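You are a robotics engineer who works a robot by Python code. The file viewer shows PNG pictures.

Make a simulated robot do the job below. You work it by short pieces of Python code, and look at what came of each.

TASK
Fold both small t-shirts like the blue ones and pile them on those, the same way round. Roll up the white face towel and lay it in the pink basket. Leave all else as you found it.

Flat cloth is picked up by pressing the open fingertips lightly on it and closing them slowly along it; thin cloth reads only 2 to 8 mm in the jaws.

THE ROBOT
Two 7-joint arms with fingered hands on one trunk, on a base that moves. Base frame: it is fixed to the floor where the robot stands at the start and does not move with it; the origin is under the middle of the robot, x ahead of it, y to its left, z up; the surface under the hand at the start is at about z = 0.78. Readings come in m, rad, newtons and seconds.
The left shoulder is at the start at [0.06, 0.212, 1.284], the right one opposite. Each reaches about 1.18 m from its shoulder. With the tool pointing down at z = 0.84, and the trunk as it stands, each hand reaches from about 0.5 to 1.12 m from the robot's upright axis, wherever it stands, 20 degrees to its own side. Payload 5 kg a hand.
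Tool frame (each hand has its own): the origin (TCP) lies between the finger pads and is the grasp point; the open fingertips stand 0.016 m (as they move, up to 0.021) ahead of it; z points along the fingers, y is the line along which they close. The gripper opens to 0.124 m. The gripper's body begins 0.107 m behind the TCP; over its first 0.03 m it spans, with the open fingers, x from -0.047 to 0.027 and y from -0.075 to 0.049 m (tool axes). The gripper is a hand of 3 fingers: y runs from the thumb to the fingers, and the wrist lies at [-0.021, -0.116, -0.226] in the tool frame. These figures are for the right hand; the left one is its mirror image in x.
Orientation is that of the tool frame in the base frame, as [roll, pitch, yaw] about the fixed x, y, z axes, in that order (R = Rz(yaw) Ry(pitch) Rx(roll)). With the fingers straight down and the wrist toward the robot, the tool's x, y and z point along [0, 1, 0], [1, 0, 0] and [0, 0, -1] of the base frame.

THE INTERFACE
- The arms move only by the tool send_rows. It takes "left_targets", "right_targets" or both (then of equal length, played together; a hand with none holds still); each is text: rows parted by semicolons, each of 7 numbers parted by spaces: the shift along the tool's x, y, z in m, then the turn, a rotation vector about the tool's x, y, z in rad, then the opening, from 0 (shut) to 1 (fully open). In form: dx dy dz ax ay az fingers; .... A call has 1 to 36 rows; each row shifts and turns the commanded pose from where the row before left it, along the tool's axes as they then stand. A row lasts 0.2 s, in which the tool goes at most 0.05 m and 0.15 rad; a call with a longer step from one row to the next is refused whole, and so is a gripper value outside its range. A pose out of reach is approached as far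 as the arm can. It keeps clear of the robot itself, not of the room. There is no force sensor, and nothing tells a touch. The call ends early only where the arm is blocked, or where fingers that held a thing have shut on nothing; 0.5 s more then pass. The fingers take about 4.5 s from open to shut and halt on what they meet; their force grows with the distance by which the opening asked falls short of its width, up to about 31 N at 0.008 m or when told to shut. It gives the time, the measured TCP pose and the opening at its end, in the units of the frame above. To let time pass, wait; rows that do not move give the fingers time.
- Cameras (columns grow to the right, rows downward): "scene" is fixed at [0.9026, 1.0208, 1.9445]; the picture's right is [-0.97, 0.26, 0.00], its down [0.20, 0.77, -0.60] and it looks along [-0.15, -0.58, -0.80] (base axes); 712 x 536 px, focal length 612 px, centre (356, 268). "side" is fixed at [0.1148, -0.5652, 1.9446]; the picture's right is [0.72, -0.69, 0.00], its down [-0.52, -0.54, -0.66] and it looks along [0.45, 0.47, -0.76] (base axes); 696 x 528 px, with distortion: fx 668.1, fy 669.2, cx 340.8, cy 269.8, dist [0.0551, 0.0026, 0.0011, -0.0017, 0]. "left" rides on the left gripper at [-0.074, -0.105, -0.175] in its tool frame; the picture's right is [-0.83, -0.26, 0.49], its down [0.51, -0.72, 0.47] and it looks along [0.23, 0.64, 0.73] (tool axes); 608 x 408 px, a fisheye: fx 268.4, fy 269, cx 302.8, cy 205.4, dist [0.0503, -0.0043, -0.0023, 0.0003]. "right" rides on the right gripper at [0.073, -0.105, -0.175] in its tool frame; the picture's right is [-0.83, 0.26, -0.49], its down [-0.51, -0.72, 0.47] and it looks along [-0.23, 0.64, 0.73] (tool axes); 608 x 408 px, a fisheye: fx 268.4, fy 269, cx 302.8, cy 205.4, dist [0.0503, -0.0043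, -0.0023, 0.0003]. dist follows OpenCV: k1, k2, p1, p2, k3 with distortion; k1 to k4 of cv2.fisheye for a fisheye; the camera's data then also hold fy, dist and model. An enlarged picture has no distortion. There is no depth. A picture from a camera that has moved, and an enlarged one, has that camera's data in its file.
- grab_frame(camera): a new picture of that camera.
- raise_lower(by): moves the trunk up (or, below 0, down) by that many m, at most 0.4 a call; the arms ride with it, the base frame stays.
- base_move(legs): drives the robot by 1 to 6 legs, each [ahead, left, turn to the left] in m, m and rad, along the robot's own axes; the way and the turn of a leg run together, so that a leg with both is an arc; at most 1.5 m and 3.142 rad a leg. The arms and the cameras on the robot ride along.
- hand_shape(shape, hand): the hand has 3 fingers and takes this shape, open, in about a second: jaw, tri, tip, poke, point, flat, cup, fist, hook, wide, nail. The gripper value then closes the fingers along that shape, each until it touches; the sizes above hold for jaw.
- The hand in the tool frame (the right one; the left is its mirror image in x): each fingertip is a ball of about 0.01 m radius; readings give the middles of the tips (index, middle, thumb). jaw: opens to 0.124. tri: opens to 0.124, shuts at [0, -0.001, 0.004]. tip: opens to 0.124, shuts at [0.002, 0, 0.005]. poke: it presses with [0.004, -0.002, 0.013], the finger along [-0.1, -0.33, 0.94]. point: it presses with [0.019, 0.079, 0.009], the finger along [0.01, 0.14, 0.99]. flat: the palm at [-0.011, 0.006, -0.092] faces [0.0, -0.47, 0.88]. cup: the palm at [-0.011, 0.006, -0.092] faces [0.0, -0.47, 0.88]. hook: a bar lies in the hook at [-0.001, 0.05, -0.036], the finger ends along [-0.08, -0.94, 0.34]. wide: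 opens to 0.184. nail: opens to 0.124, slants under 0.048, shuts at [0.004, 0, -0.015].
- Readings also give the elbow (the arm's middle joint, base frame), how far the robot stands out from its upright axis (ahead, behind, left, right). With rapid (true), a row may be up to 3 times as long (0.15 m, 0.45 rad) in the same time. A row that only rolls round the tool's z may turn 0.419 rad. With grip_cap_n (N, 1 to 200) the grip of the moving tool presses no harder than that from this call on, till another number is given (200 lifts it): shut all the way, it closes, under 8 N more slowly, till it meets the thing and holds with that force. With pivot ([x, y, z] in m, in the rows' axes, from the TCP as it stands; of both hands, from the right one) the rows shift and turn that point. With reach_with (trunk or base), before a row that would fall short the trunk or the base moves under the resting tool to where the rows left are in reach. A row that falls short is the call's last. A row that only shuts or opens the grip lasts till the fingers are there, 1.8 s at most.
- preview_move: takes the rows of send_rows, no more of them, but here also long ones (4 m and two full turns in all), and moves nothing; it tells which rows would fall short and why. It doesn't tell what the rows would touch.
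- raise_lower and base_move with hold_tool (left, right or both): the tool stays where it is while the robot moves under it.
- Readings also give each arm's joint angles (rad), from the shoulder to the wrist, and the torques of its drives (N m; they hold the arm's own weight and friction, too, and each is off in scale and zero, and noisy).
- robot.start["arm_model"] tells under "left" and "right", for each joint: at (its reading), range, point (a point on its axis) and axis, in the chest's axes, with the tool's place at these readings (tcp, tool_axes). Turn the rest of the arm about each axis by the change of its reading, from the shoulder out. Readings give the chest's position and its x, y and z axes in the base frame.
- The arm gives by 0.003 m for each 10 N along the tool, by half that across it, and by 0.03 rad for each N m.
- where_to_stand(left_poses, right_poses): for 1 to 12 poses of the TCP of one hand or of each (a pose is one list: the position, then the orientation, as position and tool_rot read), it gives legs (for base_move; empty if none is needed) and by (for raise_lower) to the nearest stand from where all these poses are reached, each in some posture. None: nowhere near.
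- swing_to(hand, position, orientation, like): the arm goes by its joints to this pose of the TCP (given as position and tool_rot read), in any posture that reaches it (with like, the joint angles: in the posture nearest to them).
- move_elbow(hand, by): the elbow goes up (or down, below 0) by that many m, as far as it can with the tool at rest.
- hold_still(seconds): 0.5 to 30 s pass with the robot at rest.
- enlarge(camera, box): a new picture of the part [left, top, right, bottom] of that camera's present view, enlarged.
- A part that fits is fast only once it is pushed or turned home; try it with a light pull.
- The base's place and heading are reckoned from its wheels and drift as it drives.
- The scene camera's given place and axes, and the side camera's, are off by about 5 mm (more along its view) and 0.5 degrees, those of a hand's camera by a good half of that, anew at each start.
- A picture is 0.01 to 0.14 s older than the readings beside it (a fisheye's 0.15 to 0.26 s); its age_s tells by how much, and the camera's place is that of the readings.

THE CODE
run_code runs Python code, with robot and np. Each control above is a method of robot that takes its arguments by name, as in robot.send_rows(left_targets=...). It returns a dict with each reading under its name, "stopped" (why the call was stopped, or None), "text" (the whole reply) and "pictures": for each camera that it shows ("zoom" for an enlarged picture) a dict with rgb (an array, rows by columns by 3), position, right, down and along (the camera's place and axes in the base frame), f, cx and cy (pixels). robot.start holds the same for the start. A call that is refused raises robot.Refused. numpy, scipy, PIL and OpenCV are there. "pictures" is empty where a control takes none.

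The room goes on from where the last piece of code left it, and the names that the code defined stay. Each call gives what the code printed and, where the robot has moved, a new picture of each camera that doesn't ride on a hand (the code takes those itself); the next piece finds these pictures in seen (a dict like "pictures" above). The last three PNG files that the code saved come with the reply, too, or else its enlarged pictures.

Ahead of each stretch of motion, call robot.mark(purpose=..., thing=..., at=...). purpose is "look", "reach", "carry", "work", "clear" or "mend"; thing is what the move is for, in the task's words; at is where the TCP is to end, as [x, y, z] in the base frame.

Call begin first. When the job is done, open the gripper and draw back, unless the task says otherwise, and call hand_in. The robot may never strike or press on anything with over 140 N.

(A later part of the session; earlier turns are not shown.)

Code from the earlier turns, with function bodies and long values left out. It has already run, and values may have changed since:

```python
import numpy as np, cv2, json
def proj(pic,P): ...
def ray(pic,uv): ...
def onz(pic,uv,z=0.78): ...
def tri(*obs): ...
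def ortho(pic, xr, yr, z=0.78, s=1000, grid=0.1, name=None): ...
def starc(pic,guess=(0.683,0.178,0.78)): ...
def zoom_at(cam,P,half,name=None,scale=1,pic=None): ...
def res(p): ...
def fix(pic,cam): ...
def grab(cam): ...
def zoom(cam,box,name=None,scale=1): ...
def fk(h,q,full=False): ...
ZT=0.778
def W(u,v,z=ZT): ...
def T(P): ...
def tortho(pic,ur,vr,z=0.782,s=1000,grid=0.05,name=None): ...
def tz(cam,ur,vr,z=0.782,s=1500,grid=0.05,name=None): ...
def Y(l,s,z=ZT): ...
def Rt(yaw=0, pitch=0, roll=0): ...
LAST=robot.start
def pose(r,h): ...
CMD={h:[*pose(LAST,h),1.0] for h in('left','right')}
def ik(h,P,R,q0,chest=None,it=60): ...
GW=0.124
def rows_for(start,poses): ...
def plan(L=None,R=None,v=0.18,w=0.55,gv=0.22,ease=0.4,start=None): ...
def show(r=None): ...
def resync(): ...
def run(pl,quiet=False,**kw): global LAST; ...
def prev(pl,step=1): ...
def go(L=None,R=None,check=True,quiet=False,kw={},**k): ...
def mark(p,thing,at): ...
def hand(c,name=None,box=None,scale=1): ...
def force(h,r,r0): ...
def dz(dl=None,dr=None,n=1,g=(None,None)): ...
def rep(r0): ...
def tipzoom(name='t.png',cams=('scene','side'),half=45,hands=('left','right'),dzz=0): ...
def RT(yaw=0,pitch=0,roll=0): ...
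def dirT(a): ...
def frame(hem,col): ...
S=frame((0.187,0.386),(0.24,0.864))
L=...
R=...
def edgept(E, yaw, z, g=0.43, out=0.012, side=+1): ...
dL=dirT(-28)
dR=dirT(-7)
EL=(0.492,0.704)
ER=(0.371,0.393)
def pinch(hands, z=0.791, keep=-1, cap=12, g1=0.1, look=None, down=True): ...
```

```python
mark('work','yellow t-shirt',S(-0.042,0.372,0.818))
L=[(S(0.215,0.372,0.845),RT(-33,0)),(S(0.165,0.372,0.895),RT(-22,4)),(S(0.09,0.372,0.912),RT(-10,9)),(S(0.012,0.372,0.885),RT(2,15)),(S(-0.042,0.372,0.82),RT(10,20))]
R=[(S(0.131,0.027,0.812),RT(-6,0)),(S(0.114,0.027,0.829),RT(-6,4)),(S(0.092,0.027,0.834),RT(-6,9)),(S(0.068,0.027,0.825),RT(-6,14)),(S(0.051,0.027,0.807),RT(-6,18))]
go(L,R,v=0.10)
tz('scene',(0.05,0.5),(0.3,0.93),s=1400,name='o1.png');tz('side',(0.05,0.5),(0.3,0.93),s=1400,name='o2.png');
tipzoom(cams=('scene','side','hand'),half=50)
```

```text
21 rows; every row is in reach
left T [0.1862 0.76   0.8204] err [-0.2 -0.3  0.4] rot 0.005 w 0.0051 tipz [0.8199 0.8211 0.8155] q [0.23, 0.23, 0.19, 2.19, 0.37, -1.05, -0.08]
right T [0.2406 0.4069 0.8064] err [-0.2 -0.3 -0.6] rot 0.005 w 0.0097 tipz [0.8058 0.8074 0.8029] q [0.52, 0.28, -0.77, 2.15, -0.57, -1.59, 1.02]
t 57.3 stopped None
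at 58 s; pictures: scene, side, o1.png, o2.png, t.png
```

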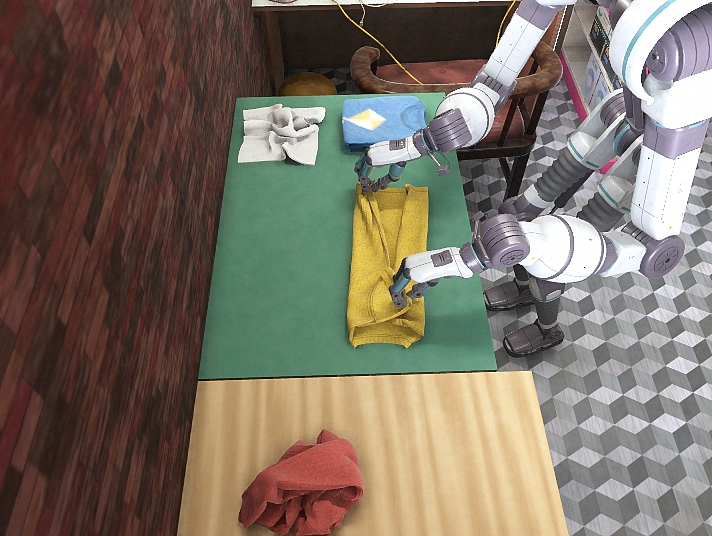

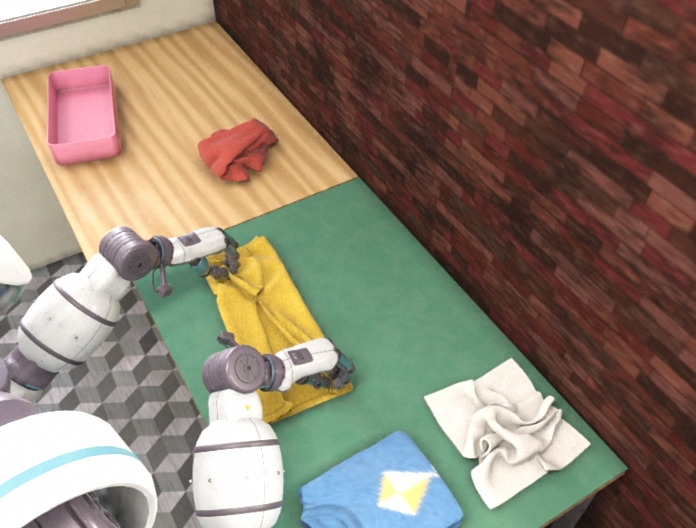

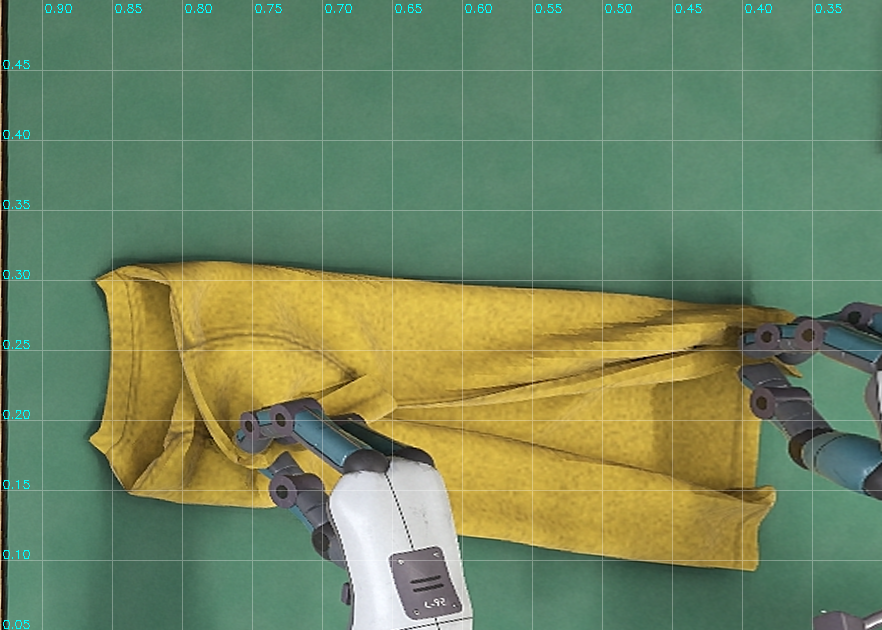

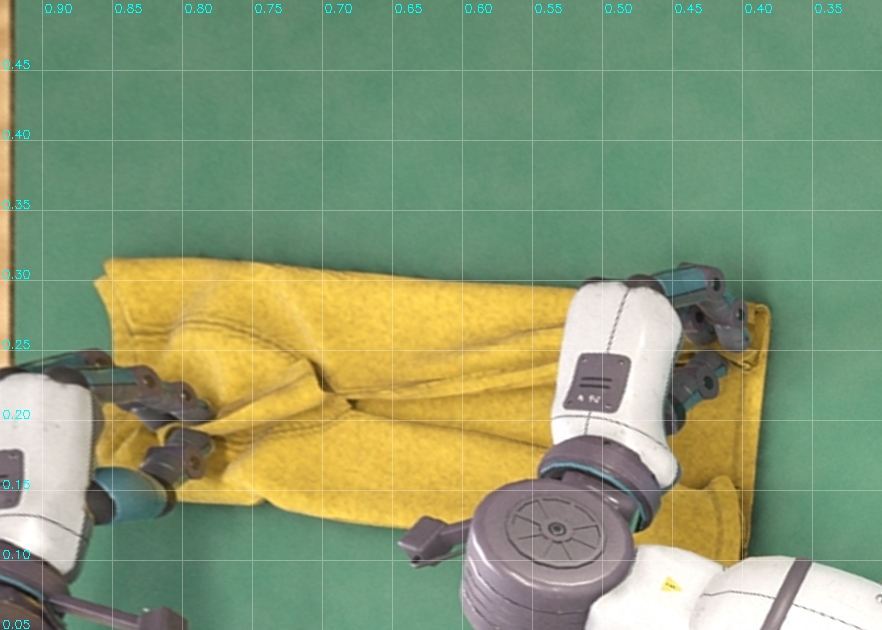

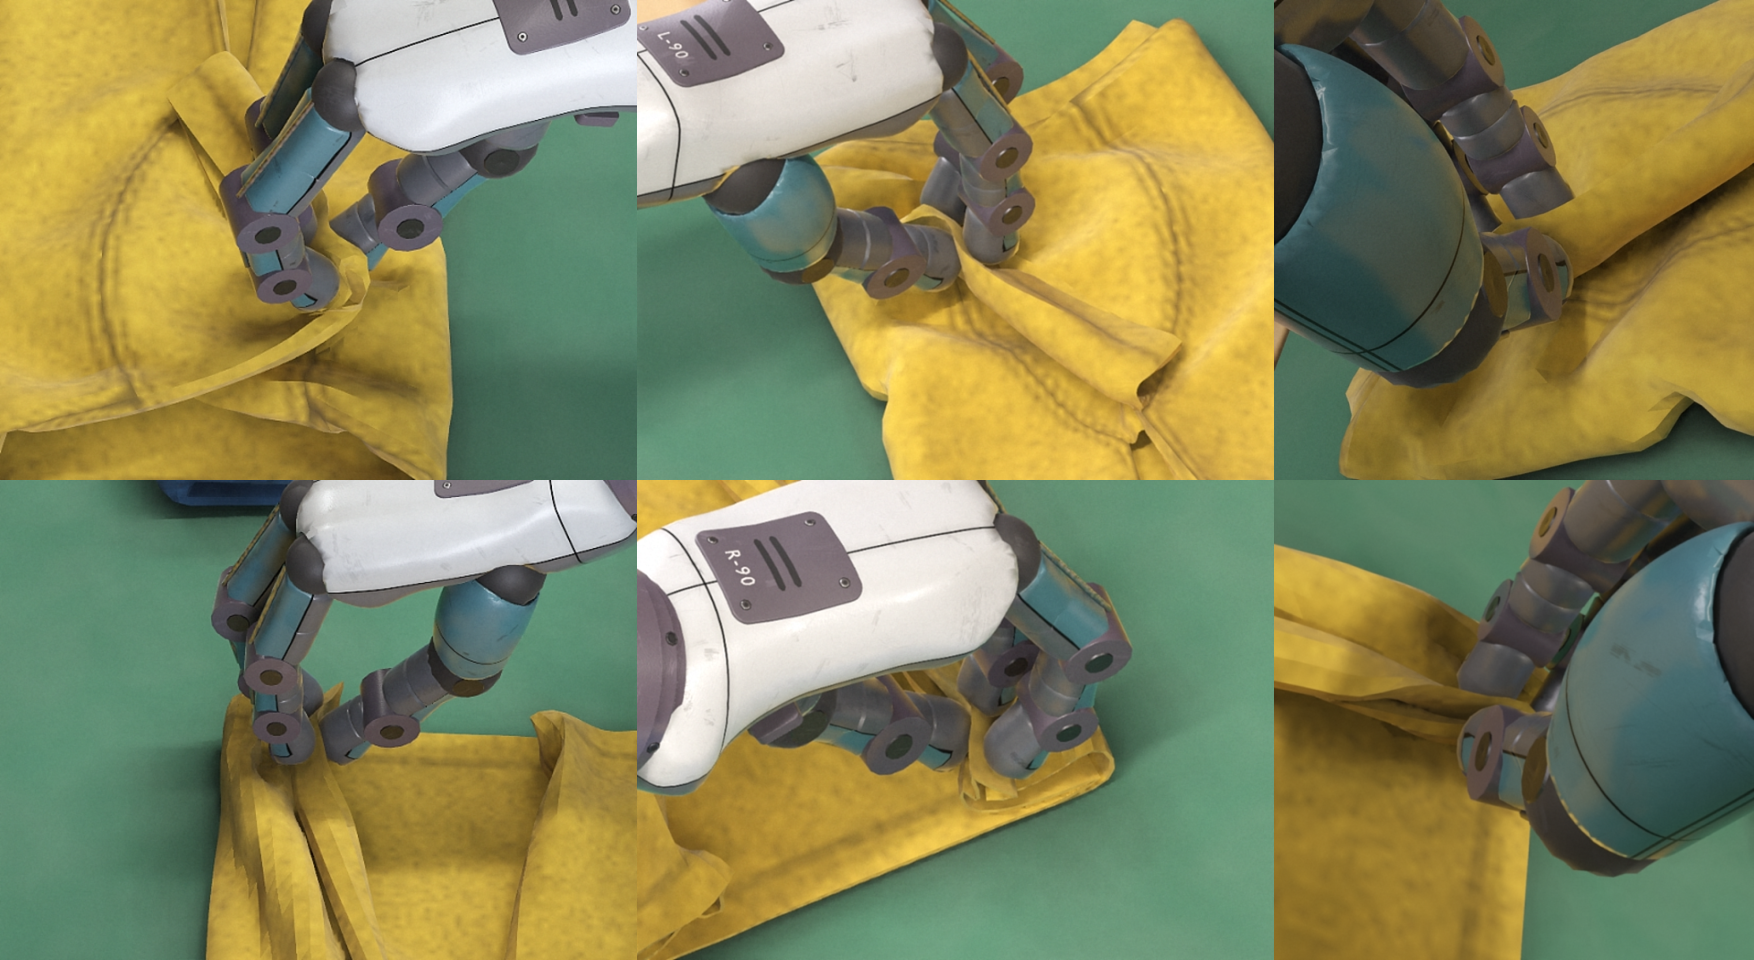

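```python
mark('work','yellow t-shirt',S(-0.012,0.374,0.815))
go([(S(0.005,0.374,0.862),RT(6,15)),(S(0.012,0.376,0.852),None),(S(-0.012,0.376,0.815),RT(8,20))],None,v=0.08,check=False)
tz('scene',(0.05,0.5),(0.3,0.93),s=1400,name='o1.png');tz('side',(0.05,0.5),(0.3,0.93),s=1400,name='o2.png');
```

```text
left T [0.216  0.7606 0.8157] err [-0.6 -0.3  0.7] rot 0.005 w 0.0051 tipz [0.8152 0.8163 0.8108] q [0.29, 0.25, 0.16, 2.12, 0.39, -1.04, -0.1]
right T [0.2402 0.4067 0.8065] err [-0.6 -0.4 -0.5] rot 0.004 w 0.0097 tipz [0.8059 0.8075 0.803 ] q [0.52, 0.28, -0.77, 2.15, -0.57, -1.59, 1.02]
t 59.9 stopped None
at 60 s; pictures: scene, side, o1.png, o2.png
```

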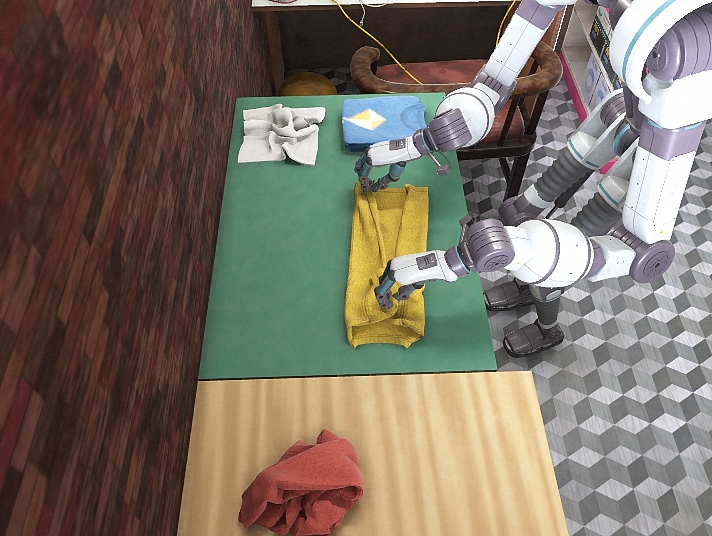

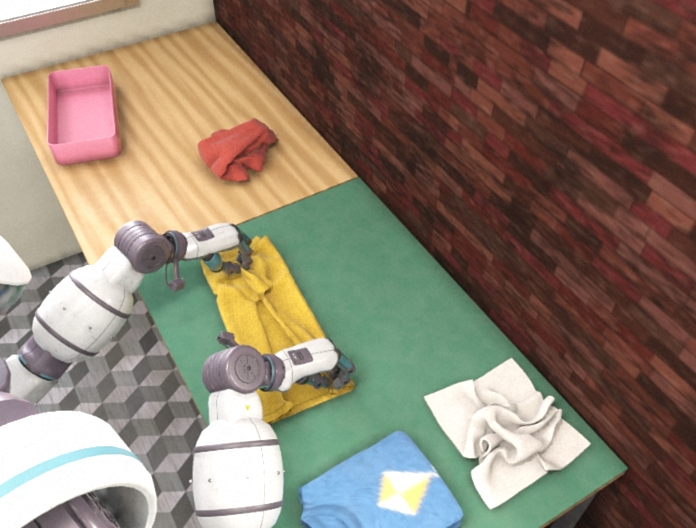

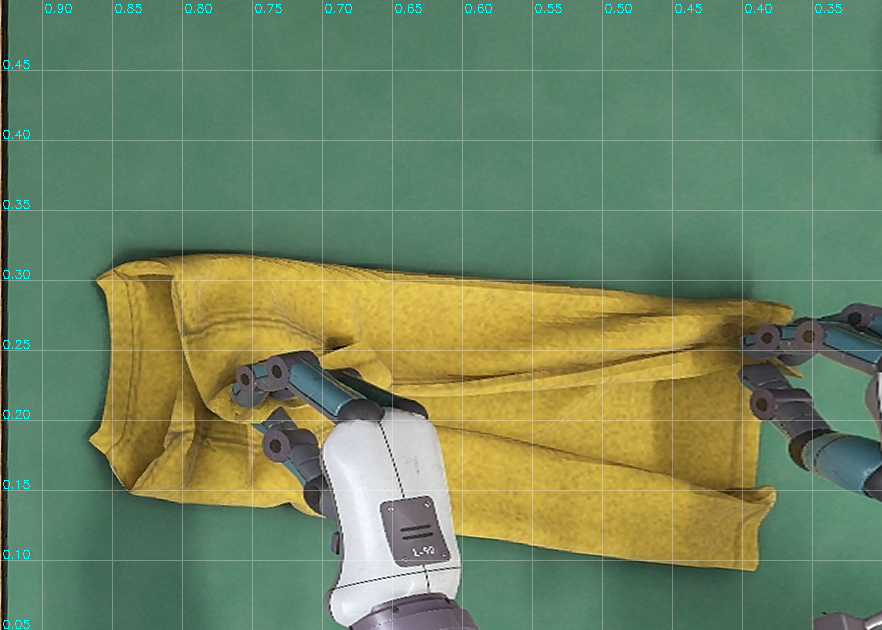

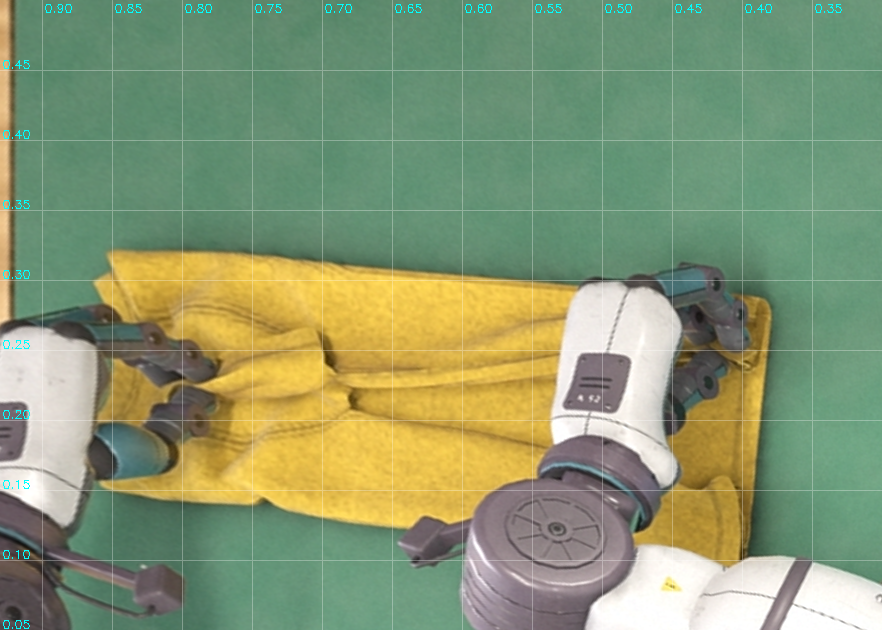

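```python
dL=dirT(8);dR=dirT(-6)
p0L,p0R=CMD['left'][0].copy(),CMD['right'][0].copy()
rel={'left':[(p0L-dL*0.006,CMD['left'][1],0.12),(p0L-dL*0.012,CMD['left'][1],0.2)],'right':[(p0R-dR*0.004,CMD['right'][1],0.14),(p0R-dR*0.009,CMD['right'][1],0.22)]}
st={h:rel[h][-1] for h in rel}
yw=S.yaw
L=[(p0L-dL*0.045+[0,0,0.004],None,0.25),(S(-0.07,0.30,0.87),RT(-20,5),0.35),(S(-0.068,0.12,0.87),RT(-70,0),0.45),(S(-0.068,0.028,0.84),RT(yw-90,0),0.48)]
R=[(p0R-dR*0.04+[0,0,0.0],None,0.25),(S(0.03,0.02,0.85),RT(15,8),0.35),(S(0.066,0.02,0.86),RT(60,0),0.45),(S(0.068,0.028,0.84),RT(yw+90,0),0.48)]
pl=plan(L,R,v=[0.06,0.15,0.15,0.15],start=st);pl={h:rel[h]+pl[h] for h in pl};prev(pl)
def iktrace(pl,q0=None):
    out={}
    for h in pl:
        q=q0[h] if q0 else LAST[h+'_joint angles'];tr=[];em=0
        for x in pl[h]:
            q,e,pts=ik(h,x[0],x[1],q);tr.append((q,pts,x));em=max(em,e)
        print(h,q.round(2),'maxerr %.4f'%em,'elbow',pts[3].round(2),'wrist',pts[5].round(2));out[h]=tr
    return out
tr=iktrace(pl)
L2=[(S(-0.068,0.1,0.95),),(S(-0.068,0.25,1.0),),(S(-0.068,0.46,0.82),)];R2=[(S(0.068,0.1,0.95),),(S(0.068,0.25,1.0),),(S(0.068,0.46,0.82),)]
pl2=plan(L2,R2,start={h:pl[h][-1] for h in pl})
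iktrace(pl2,{h:tr[h][-1][0] for h in tr});prev({h:pl[h]+pl2[h] for h in pl})
```

```text
24 rows; every row is in reach
left [ 0.76  0.41 -0.6   2.08  1.19 -1.71 -0.89] maxerr 0.0002 elbow [0.24 0.39 0.88] wrist [0.53 0.1  1.07]
right [ 0.92  0.62 -0.71  1.98  1.06 -1.29 -0.36] maxerr 0.0002 elbow [ 0.28 -0.47  0.95] wrist [ 0.58 -0.16  1.07]
left [ 0.83  0.77 -0.25  1.5   1.48 -1.86 -1.62] maxerr 0.0001 elbow [0.24 0.54 0.98] wrist [0.67 0.51 1.05]
right [ 1.31 -0.19 -0.98  1.01  0.85 -1.09 -0.34] maxerr 0.0001 elbow [ 0.44 -0.09  1.02] wrist [0.72 0.24 1.05]
42 rows; every row is in reach
at 60 s; pictures: scene, side
```

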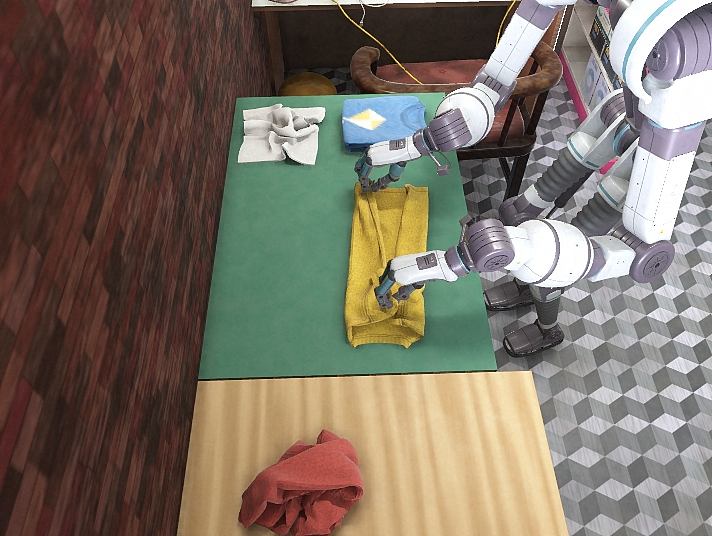

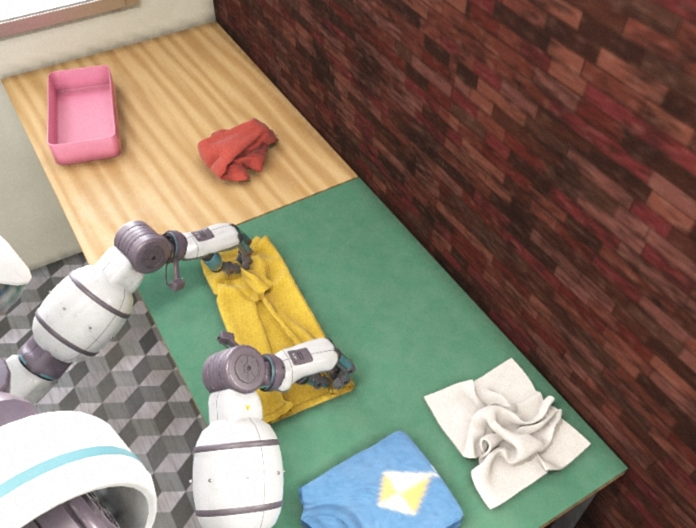

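```python
mark('reach','yellow t-shirt',S(-0.068,0.028,0.84))
run(pl)
tz('scene',(0.05,0.5),(0.3,0.93),s=1400,name='o1.png');tz('side',(0.05,0.5),(0.3,0.93),s=1400,name='o2.png');
tipzoom(cams=('scene','side','hand'),half=70,dzz=-0.05)
```

```text
left T [0.122  0.4213 0.8404] err [-0.5  0.1  0.4] rot 0.005 w 0.0578 tipz [0.8353 0.8352 0.8377] q [0.76, 0.41, -0.6, 2.08, 1.18, -1.72, -0.89]
right T [0.2574 0.4056 0.8396] err [-0.4 -0.7 -0.4] rot 0.005 w 0.0583 tipz [0.8339 0.8343 0.8372] q [0.92, 0.62, -0.72, 1.98, 1.05, -1.3, -0.35]
t 65.1 stopped None
at 65 s; pictures: scene, side, o1.png, o2.png, t.png
```

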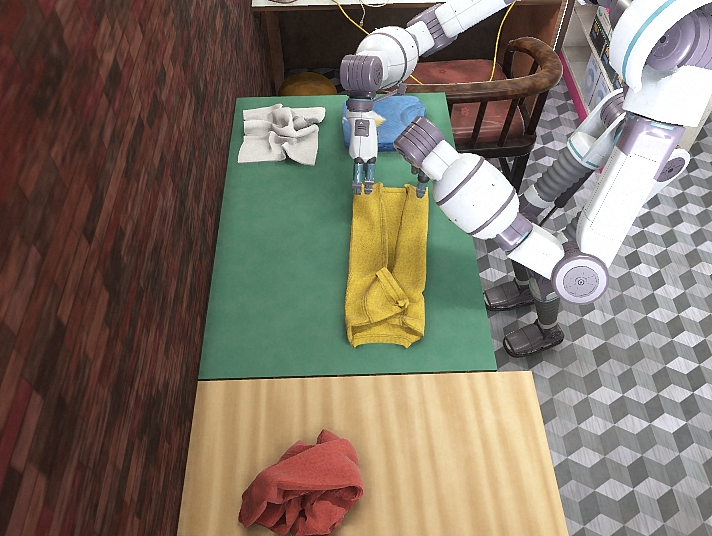

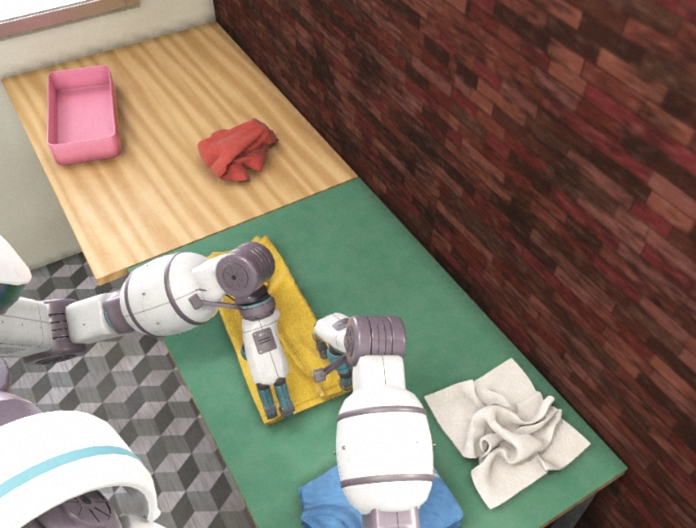

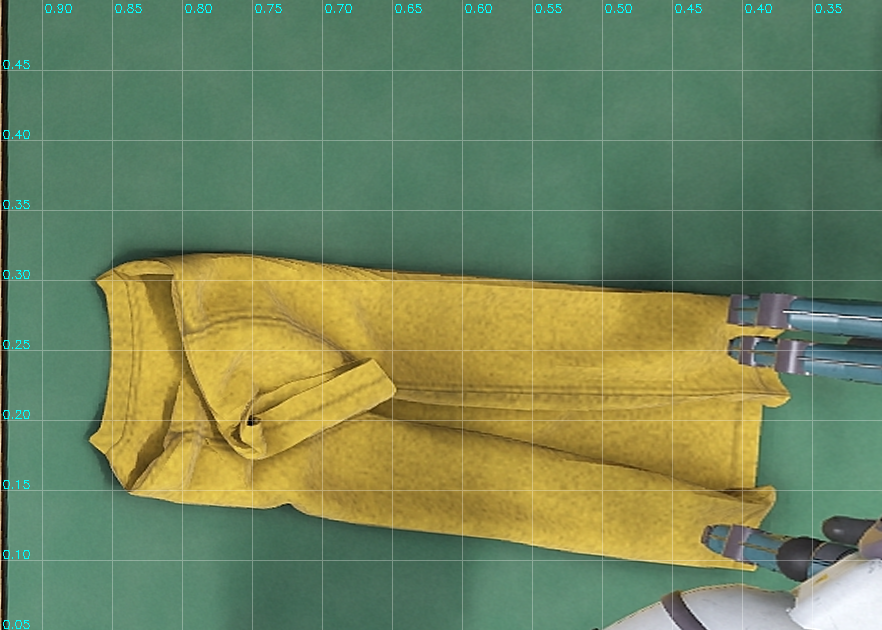

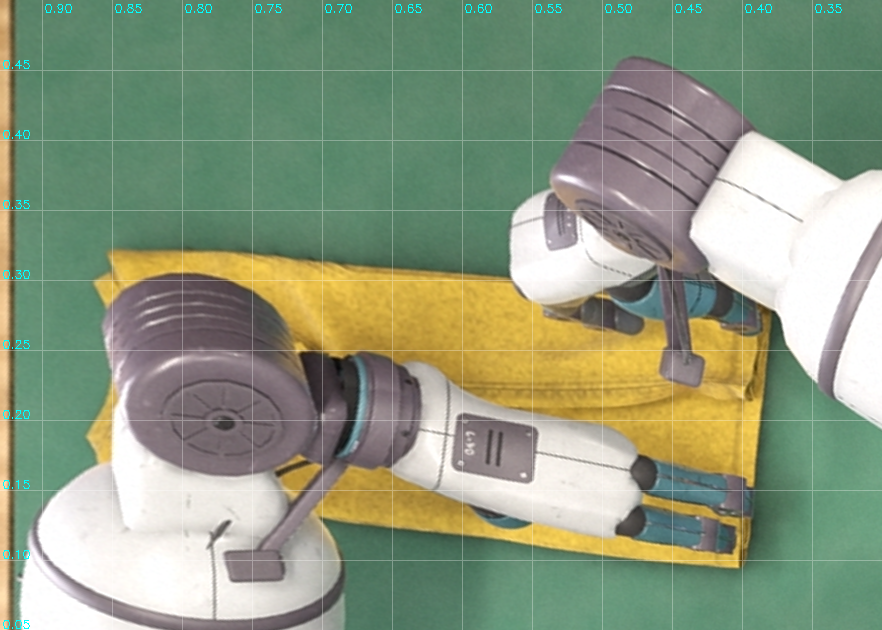

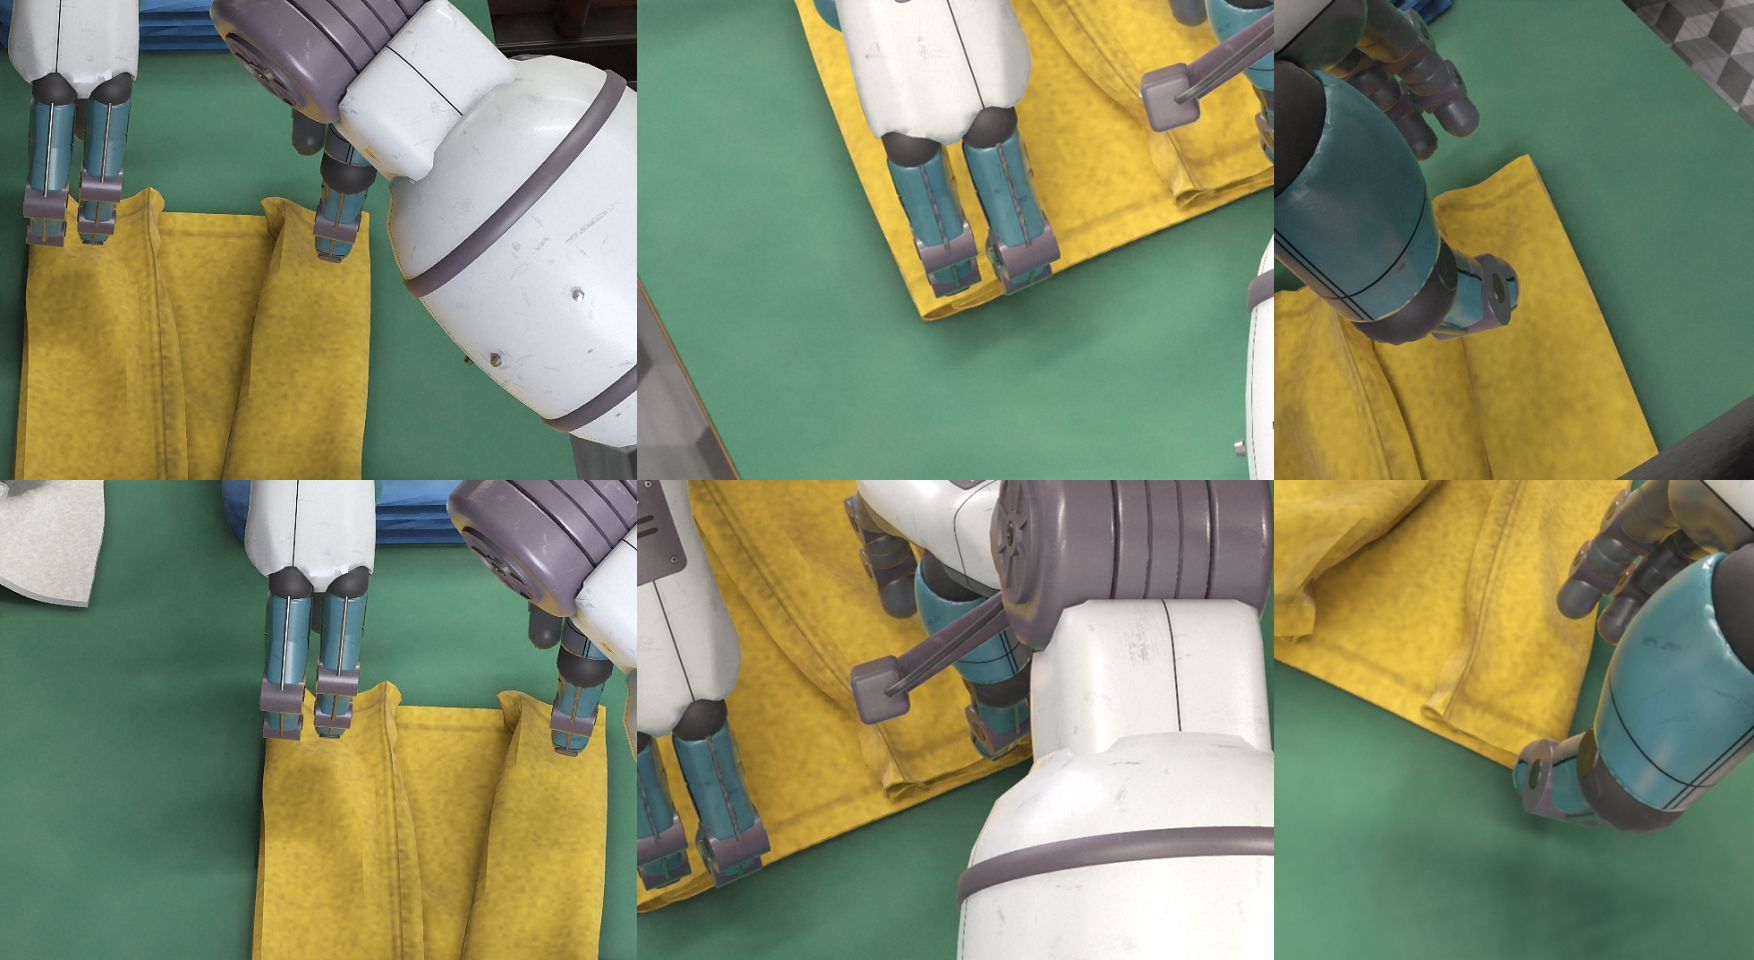

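```python
r0=LAST
mark('reach','yellow t-shirt',S(-0.068,0.028,0.792))
go([(S(-0.069,0.028,0.792),RT(yw-90,-1.5))],[(S(0.070,0.028,0.7915),RT(yw+90,4.5))],v=0.05,check=False,quiet=True);rep(r0)
tipzoom(cams=('scene','side','hand'),half=40)
```

```text
left cmd 0.7920 z 0.7942 tips [0.7884 0.7882 0.792 ] w 0.0583 F [ 2.  -1.4  3.1] [-1.71  1.7  -2.02 -0.85 -0.22 -0.49 -0.11]
right cmd 0.7915 z 0.7942 tips [0.7914 0.7917 0.7889] w 0.0589 F [1.5 0.3 7.1] [-4.87  1.36 -3.12 -2.21 -0.55 -0.4  -0.2 ]
at 67 s; pictures: scene, side, t.png
```

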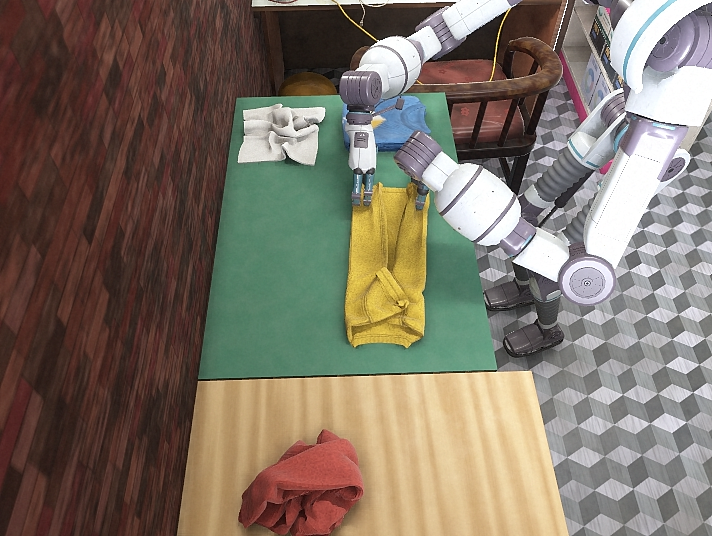

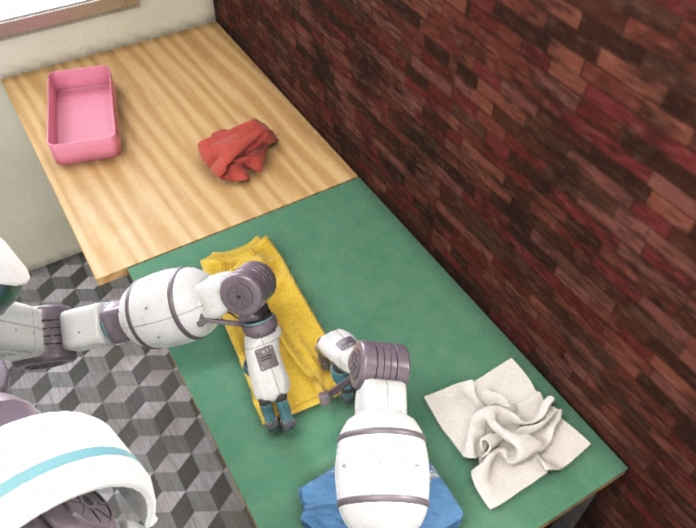

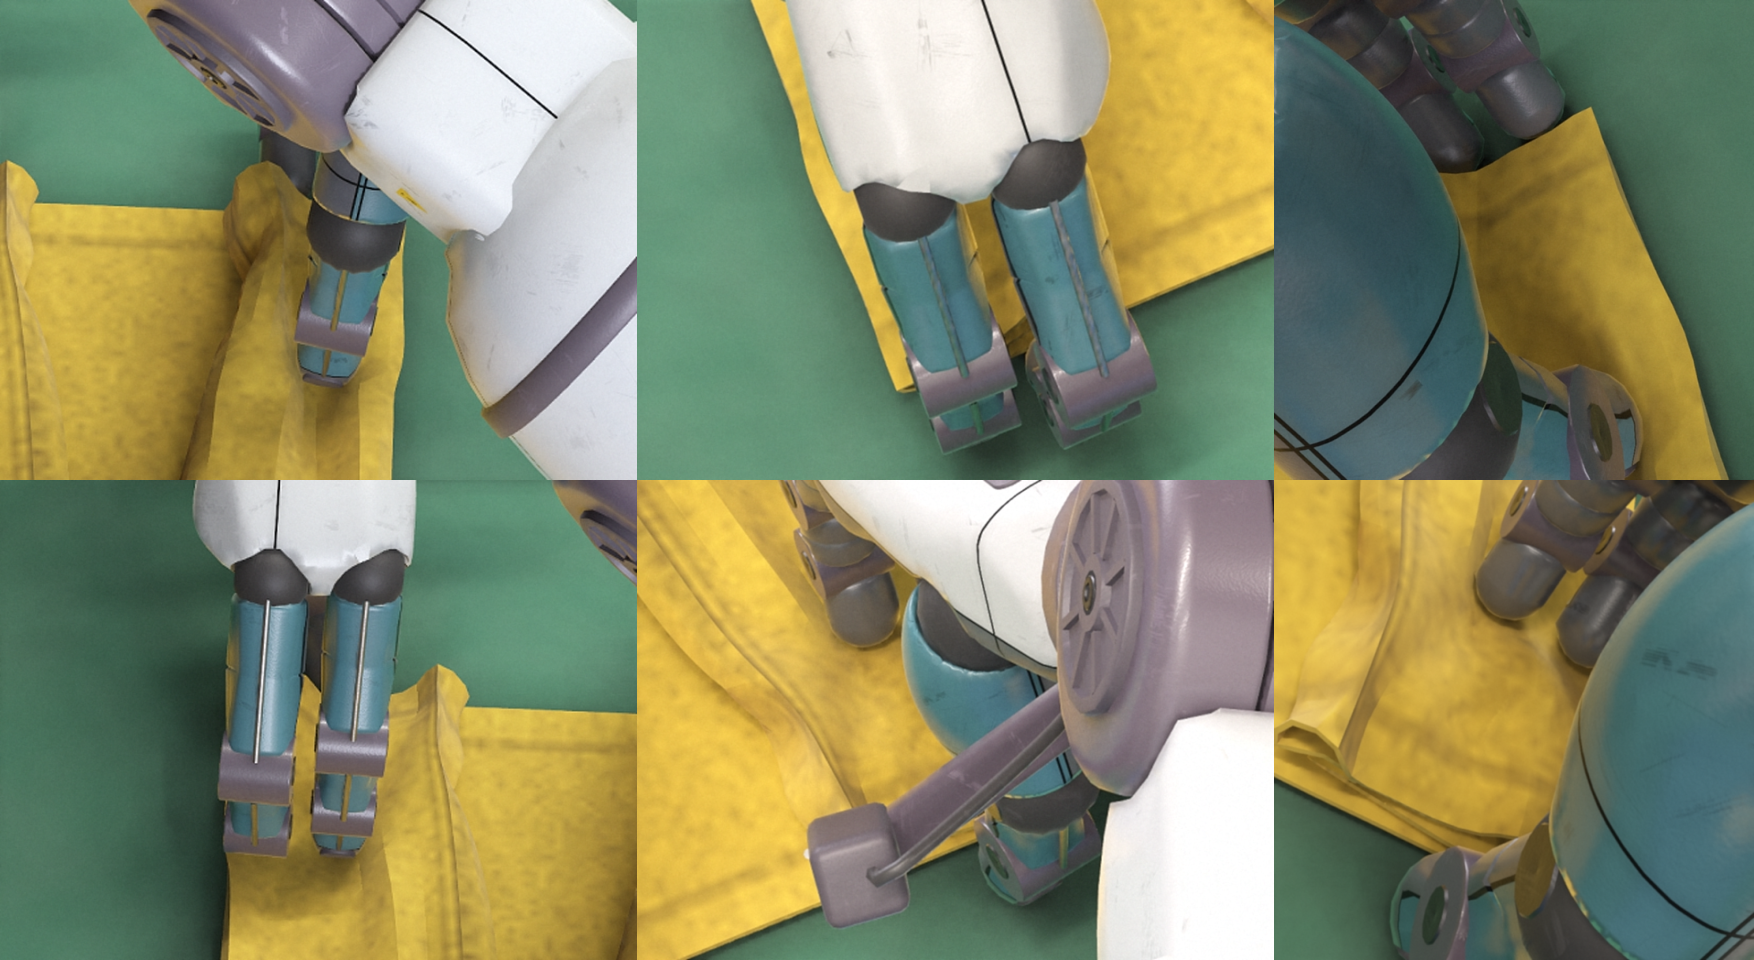

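```python
mark('work','yellow t-shirt',S(-0.069,0.052,0.792))
sh=(0.48-0.12)*GW/2
go([(S(-0.069,0.028+sh,0.7925),RT(yw-90,-4),0.12)],[(S(0.070,0.028+sh,0.7925),RT(yw+90,9),0.12)],gv=0.16,ease=0.01,check=False,quiet=True,kw=dict(grip_cap_n=12));rep(r0)
run({h:[(CMD[h][0],CMD[h][1],0.0)] for h in CMD},grip_cap_n=12)
tipzoom(cams=('scene','side','hand'),half=40)
```

```text
left cmd 0.7925 z 0.7930 tips [0.7892 0.7876 0.7926] w 0.0175 F [ 0.6 -3.7 -0.5] [ 0.42  2.53  0.04 -0.41  0.13 -0.46 -0.11]
right cmd 0.7925 z 0.7933 tips [0.791  0.791  0.7899] w 0.0132 F [1.7 0.7 1.4] [-1.6   0.96 -1.4  -0.24  0.04  0.2  -0.09]
left T [0.1237 0.4443 0.7933] err [-0.1  0.7  0.8] rot 0.003 w 0.0135 tipz [0.7883 0.7892 0.7931] q [0.73, 0.44, -0.63, 2.04, 1.11, -1.68, -0.96]
right T [0.2616 0.4274 0.7933] err [-0.7 -0.7  0.8] rot 0.008 w 0.0095 tipz [0.791  0.7915 0.7899] q [0.81, 0.6, -0.69, 1.91, 1.09, -1.09, -0.49]
t 71.1 stopped None
at 72 s; pictures: scene, side, t.png
```

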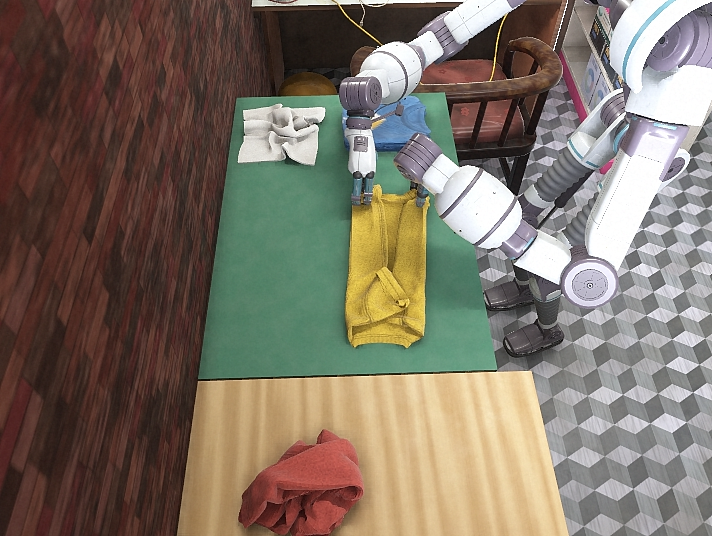

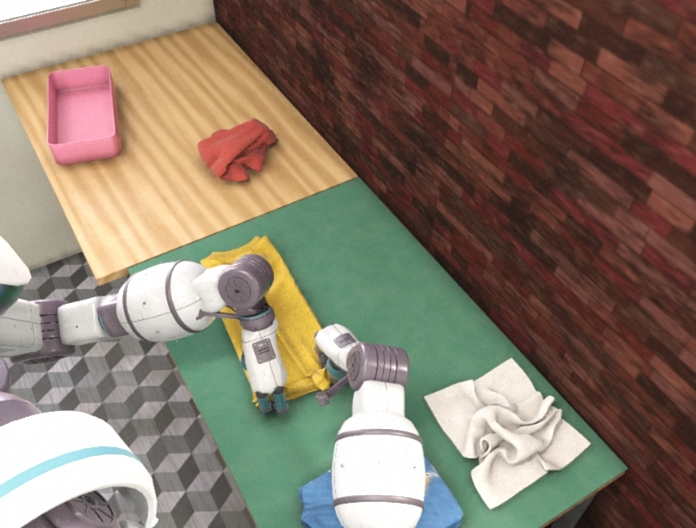

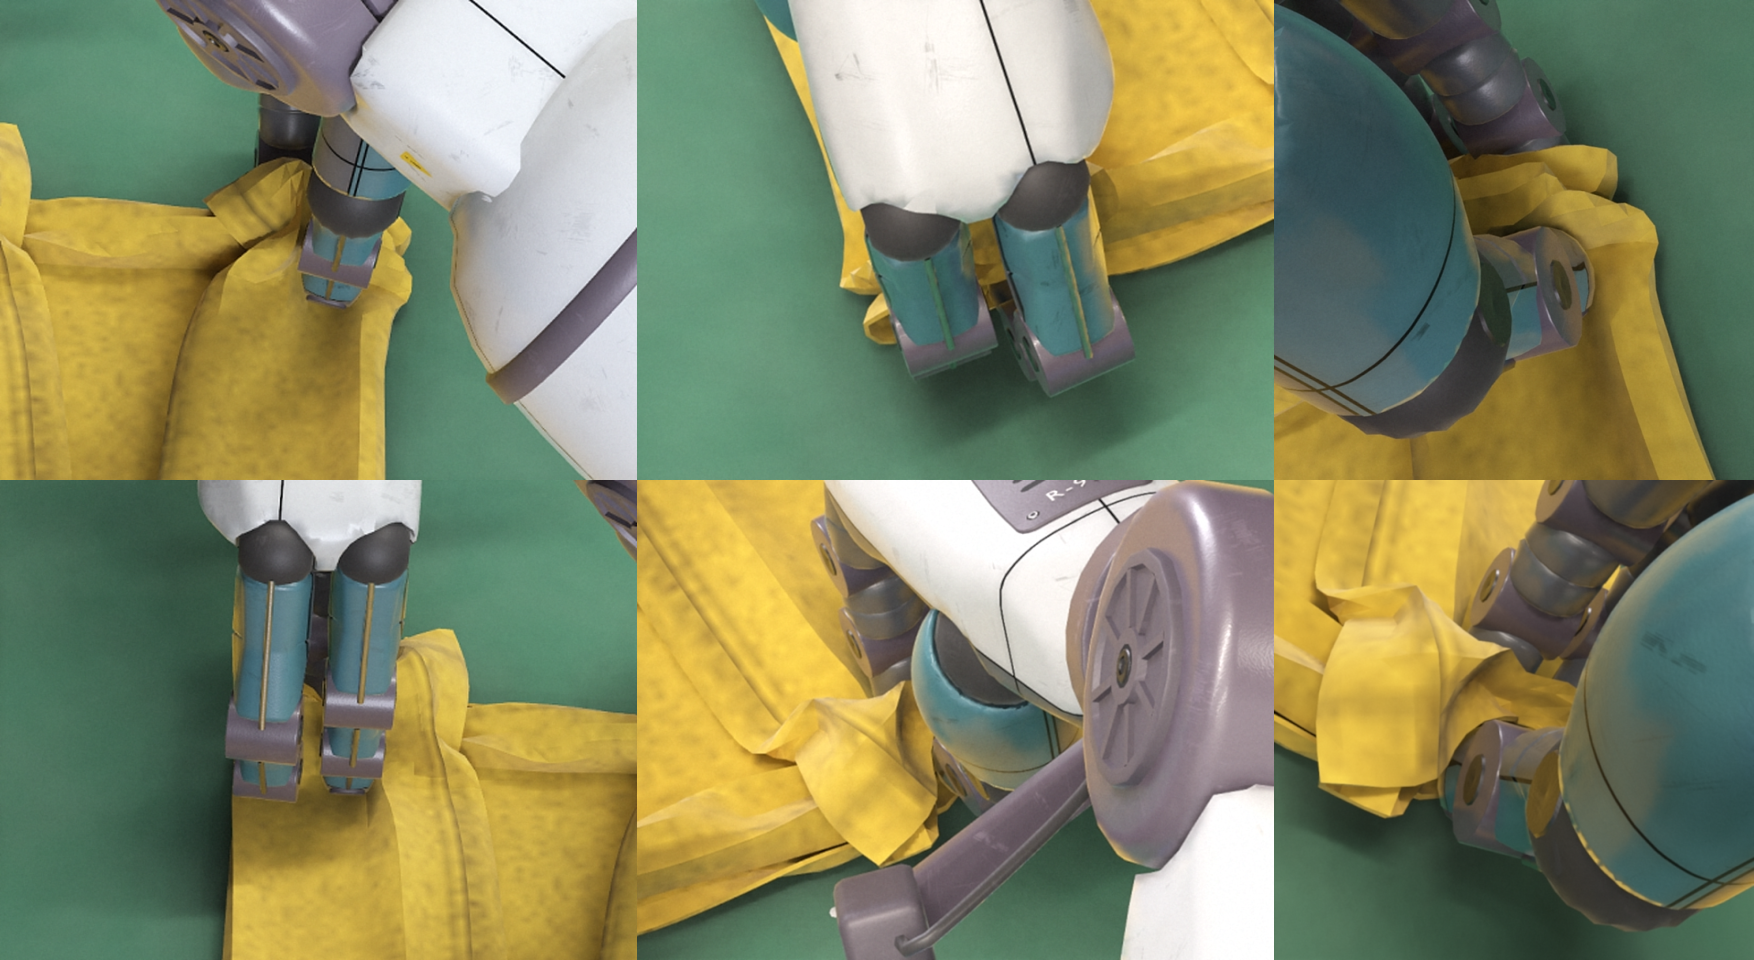

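```python
mark('work','yellow t-shirt',S(-0.069,0.40,0.88))
arc=[(0.058,0.85,0),(0.11,0.92,2),(0.19,0.96,5),(0.255,0.968,8),(0.33,0.945,11),(0.395,0.885,14)]
L=[(S(-0.069,s,z),RT(yw-90,p)) for s,z,p in arc];R=[(S(0.069,s,z),RT(yw+90,5-1.2*p)) for s,z,p in arc]
go(L,R,v=0.11)
tz('scene',(0.05,0.5),(0.45,0.93),s=1400,name='o1.png');tz('side',(0.05,0.5),(0.45,0.93),s=1400,name='o2.png');
tipzoom(cams=('scene','side','hand'),half=70,dzz=-0.05)
```

```text
24 rows; every row is in reach
left T [0.1618 0.7874 0.8856] err [0.1 1.2 0.6] rot 0.005 w 0.0132 tipz [0.8839 0.8852 0.883 ] q [0.88, 0.88, -0.38, 1.57, 1.86, -1.76, -1.5]
right T [0.2999 0.7707 0.8832] err [ 0.6 -0.5 -1.8] rot 0.007 w 0.0076 tipz [0.8769 0.8761 0.8839] q [1.52, -0.06, -1.21, 1.16, 1.05, -1.28, -0.13]
t 77.0 stopped None
at 78 s; pictures: scene, side, o1.png, o2.png, t.png
```

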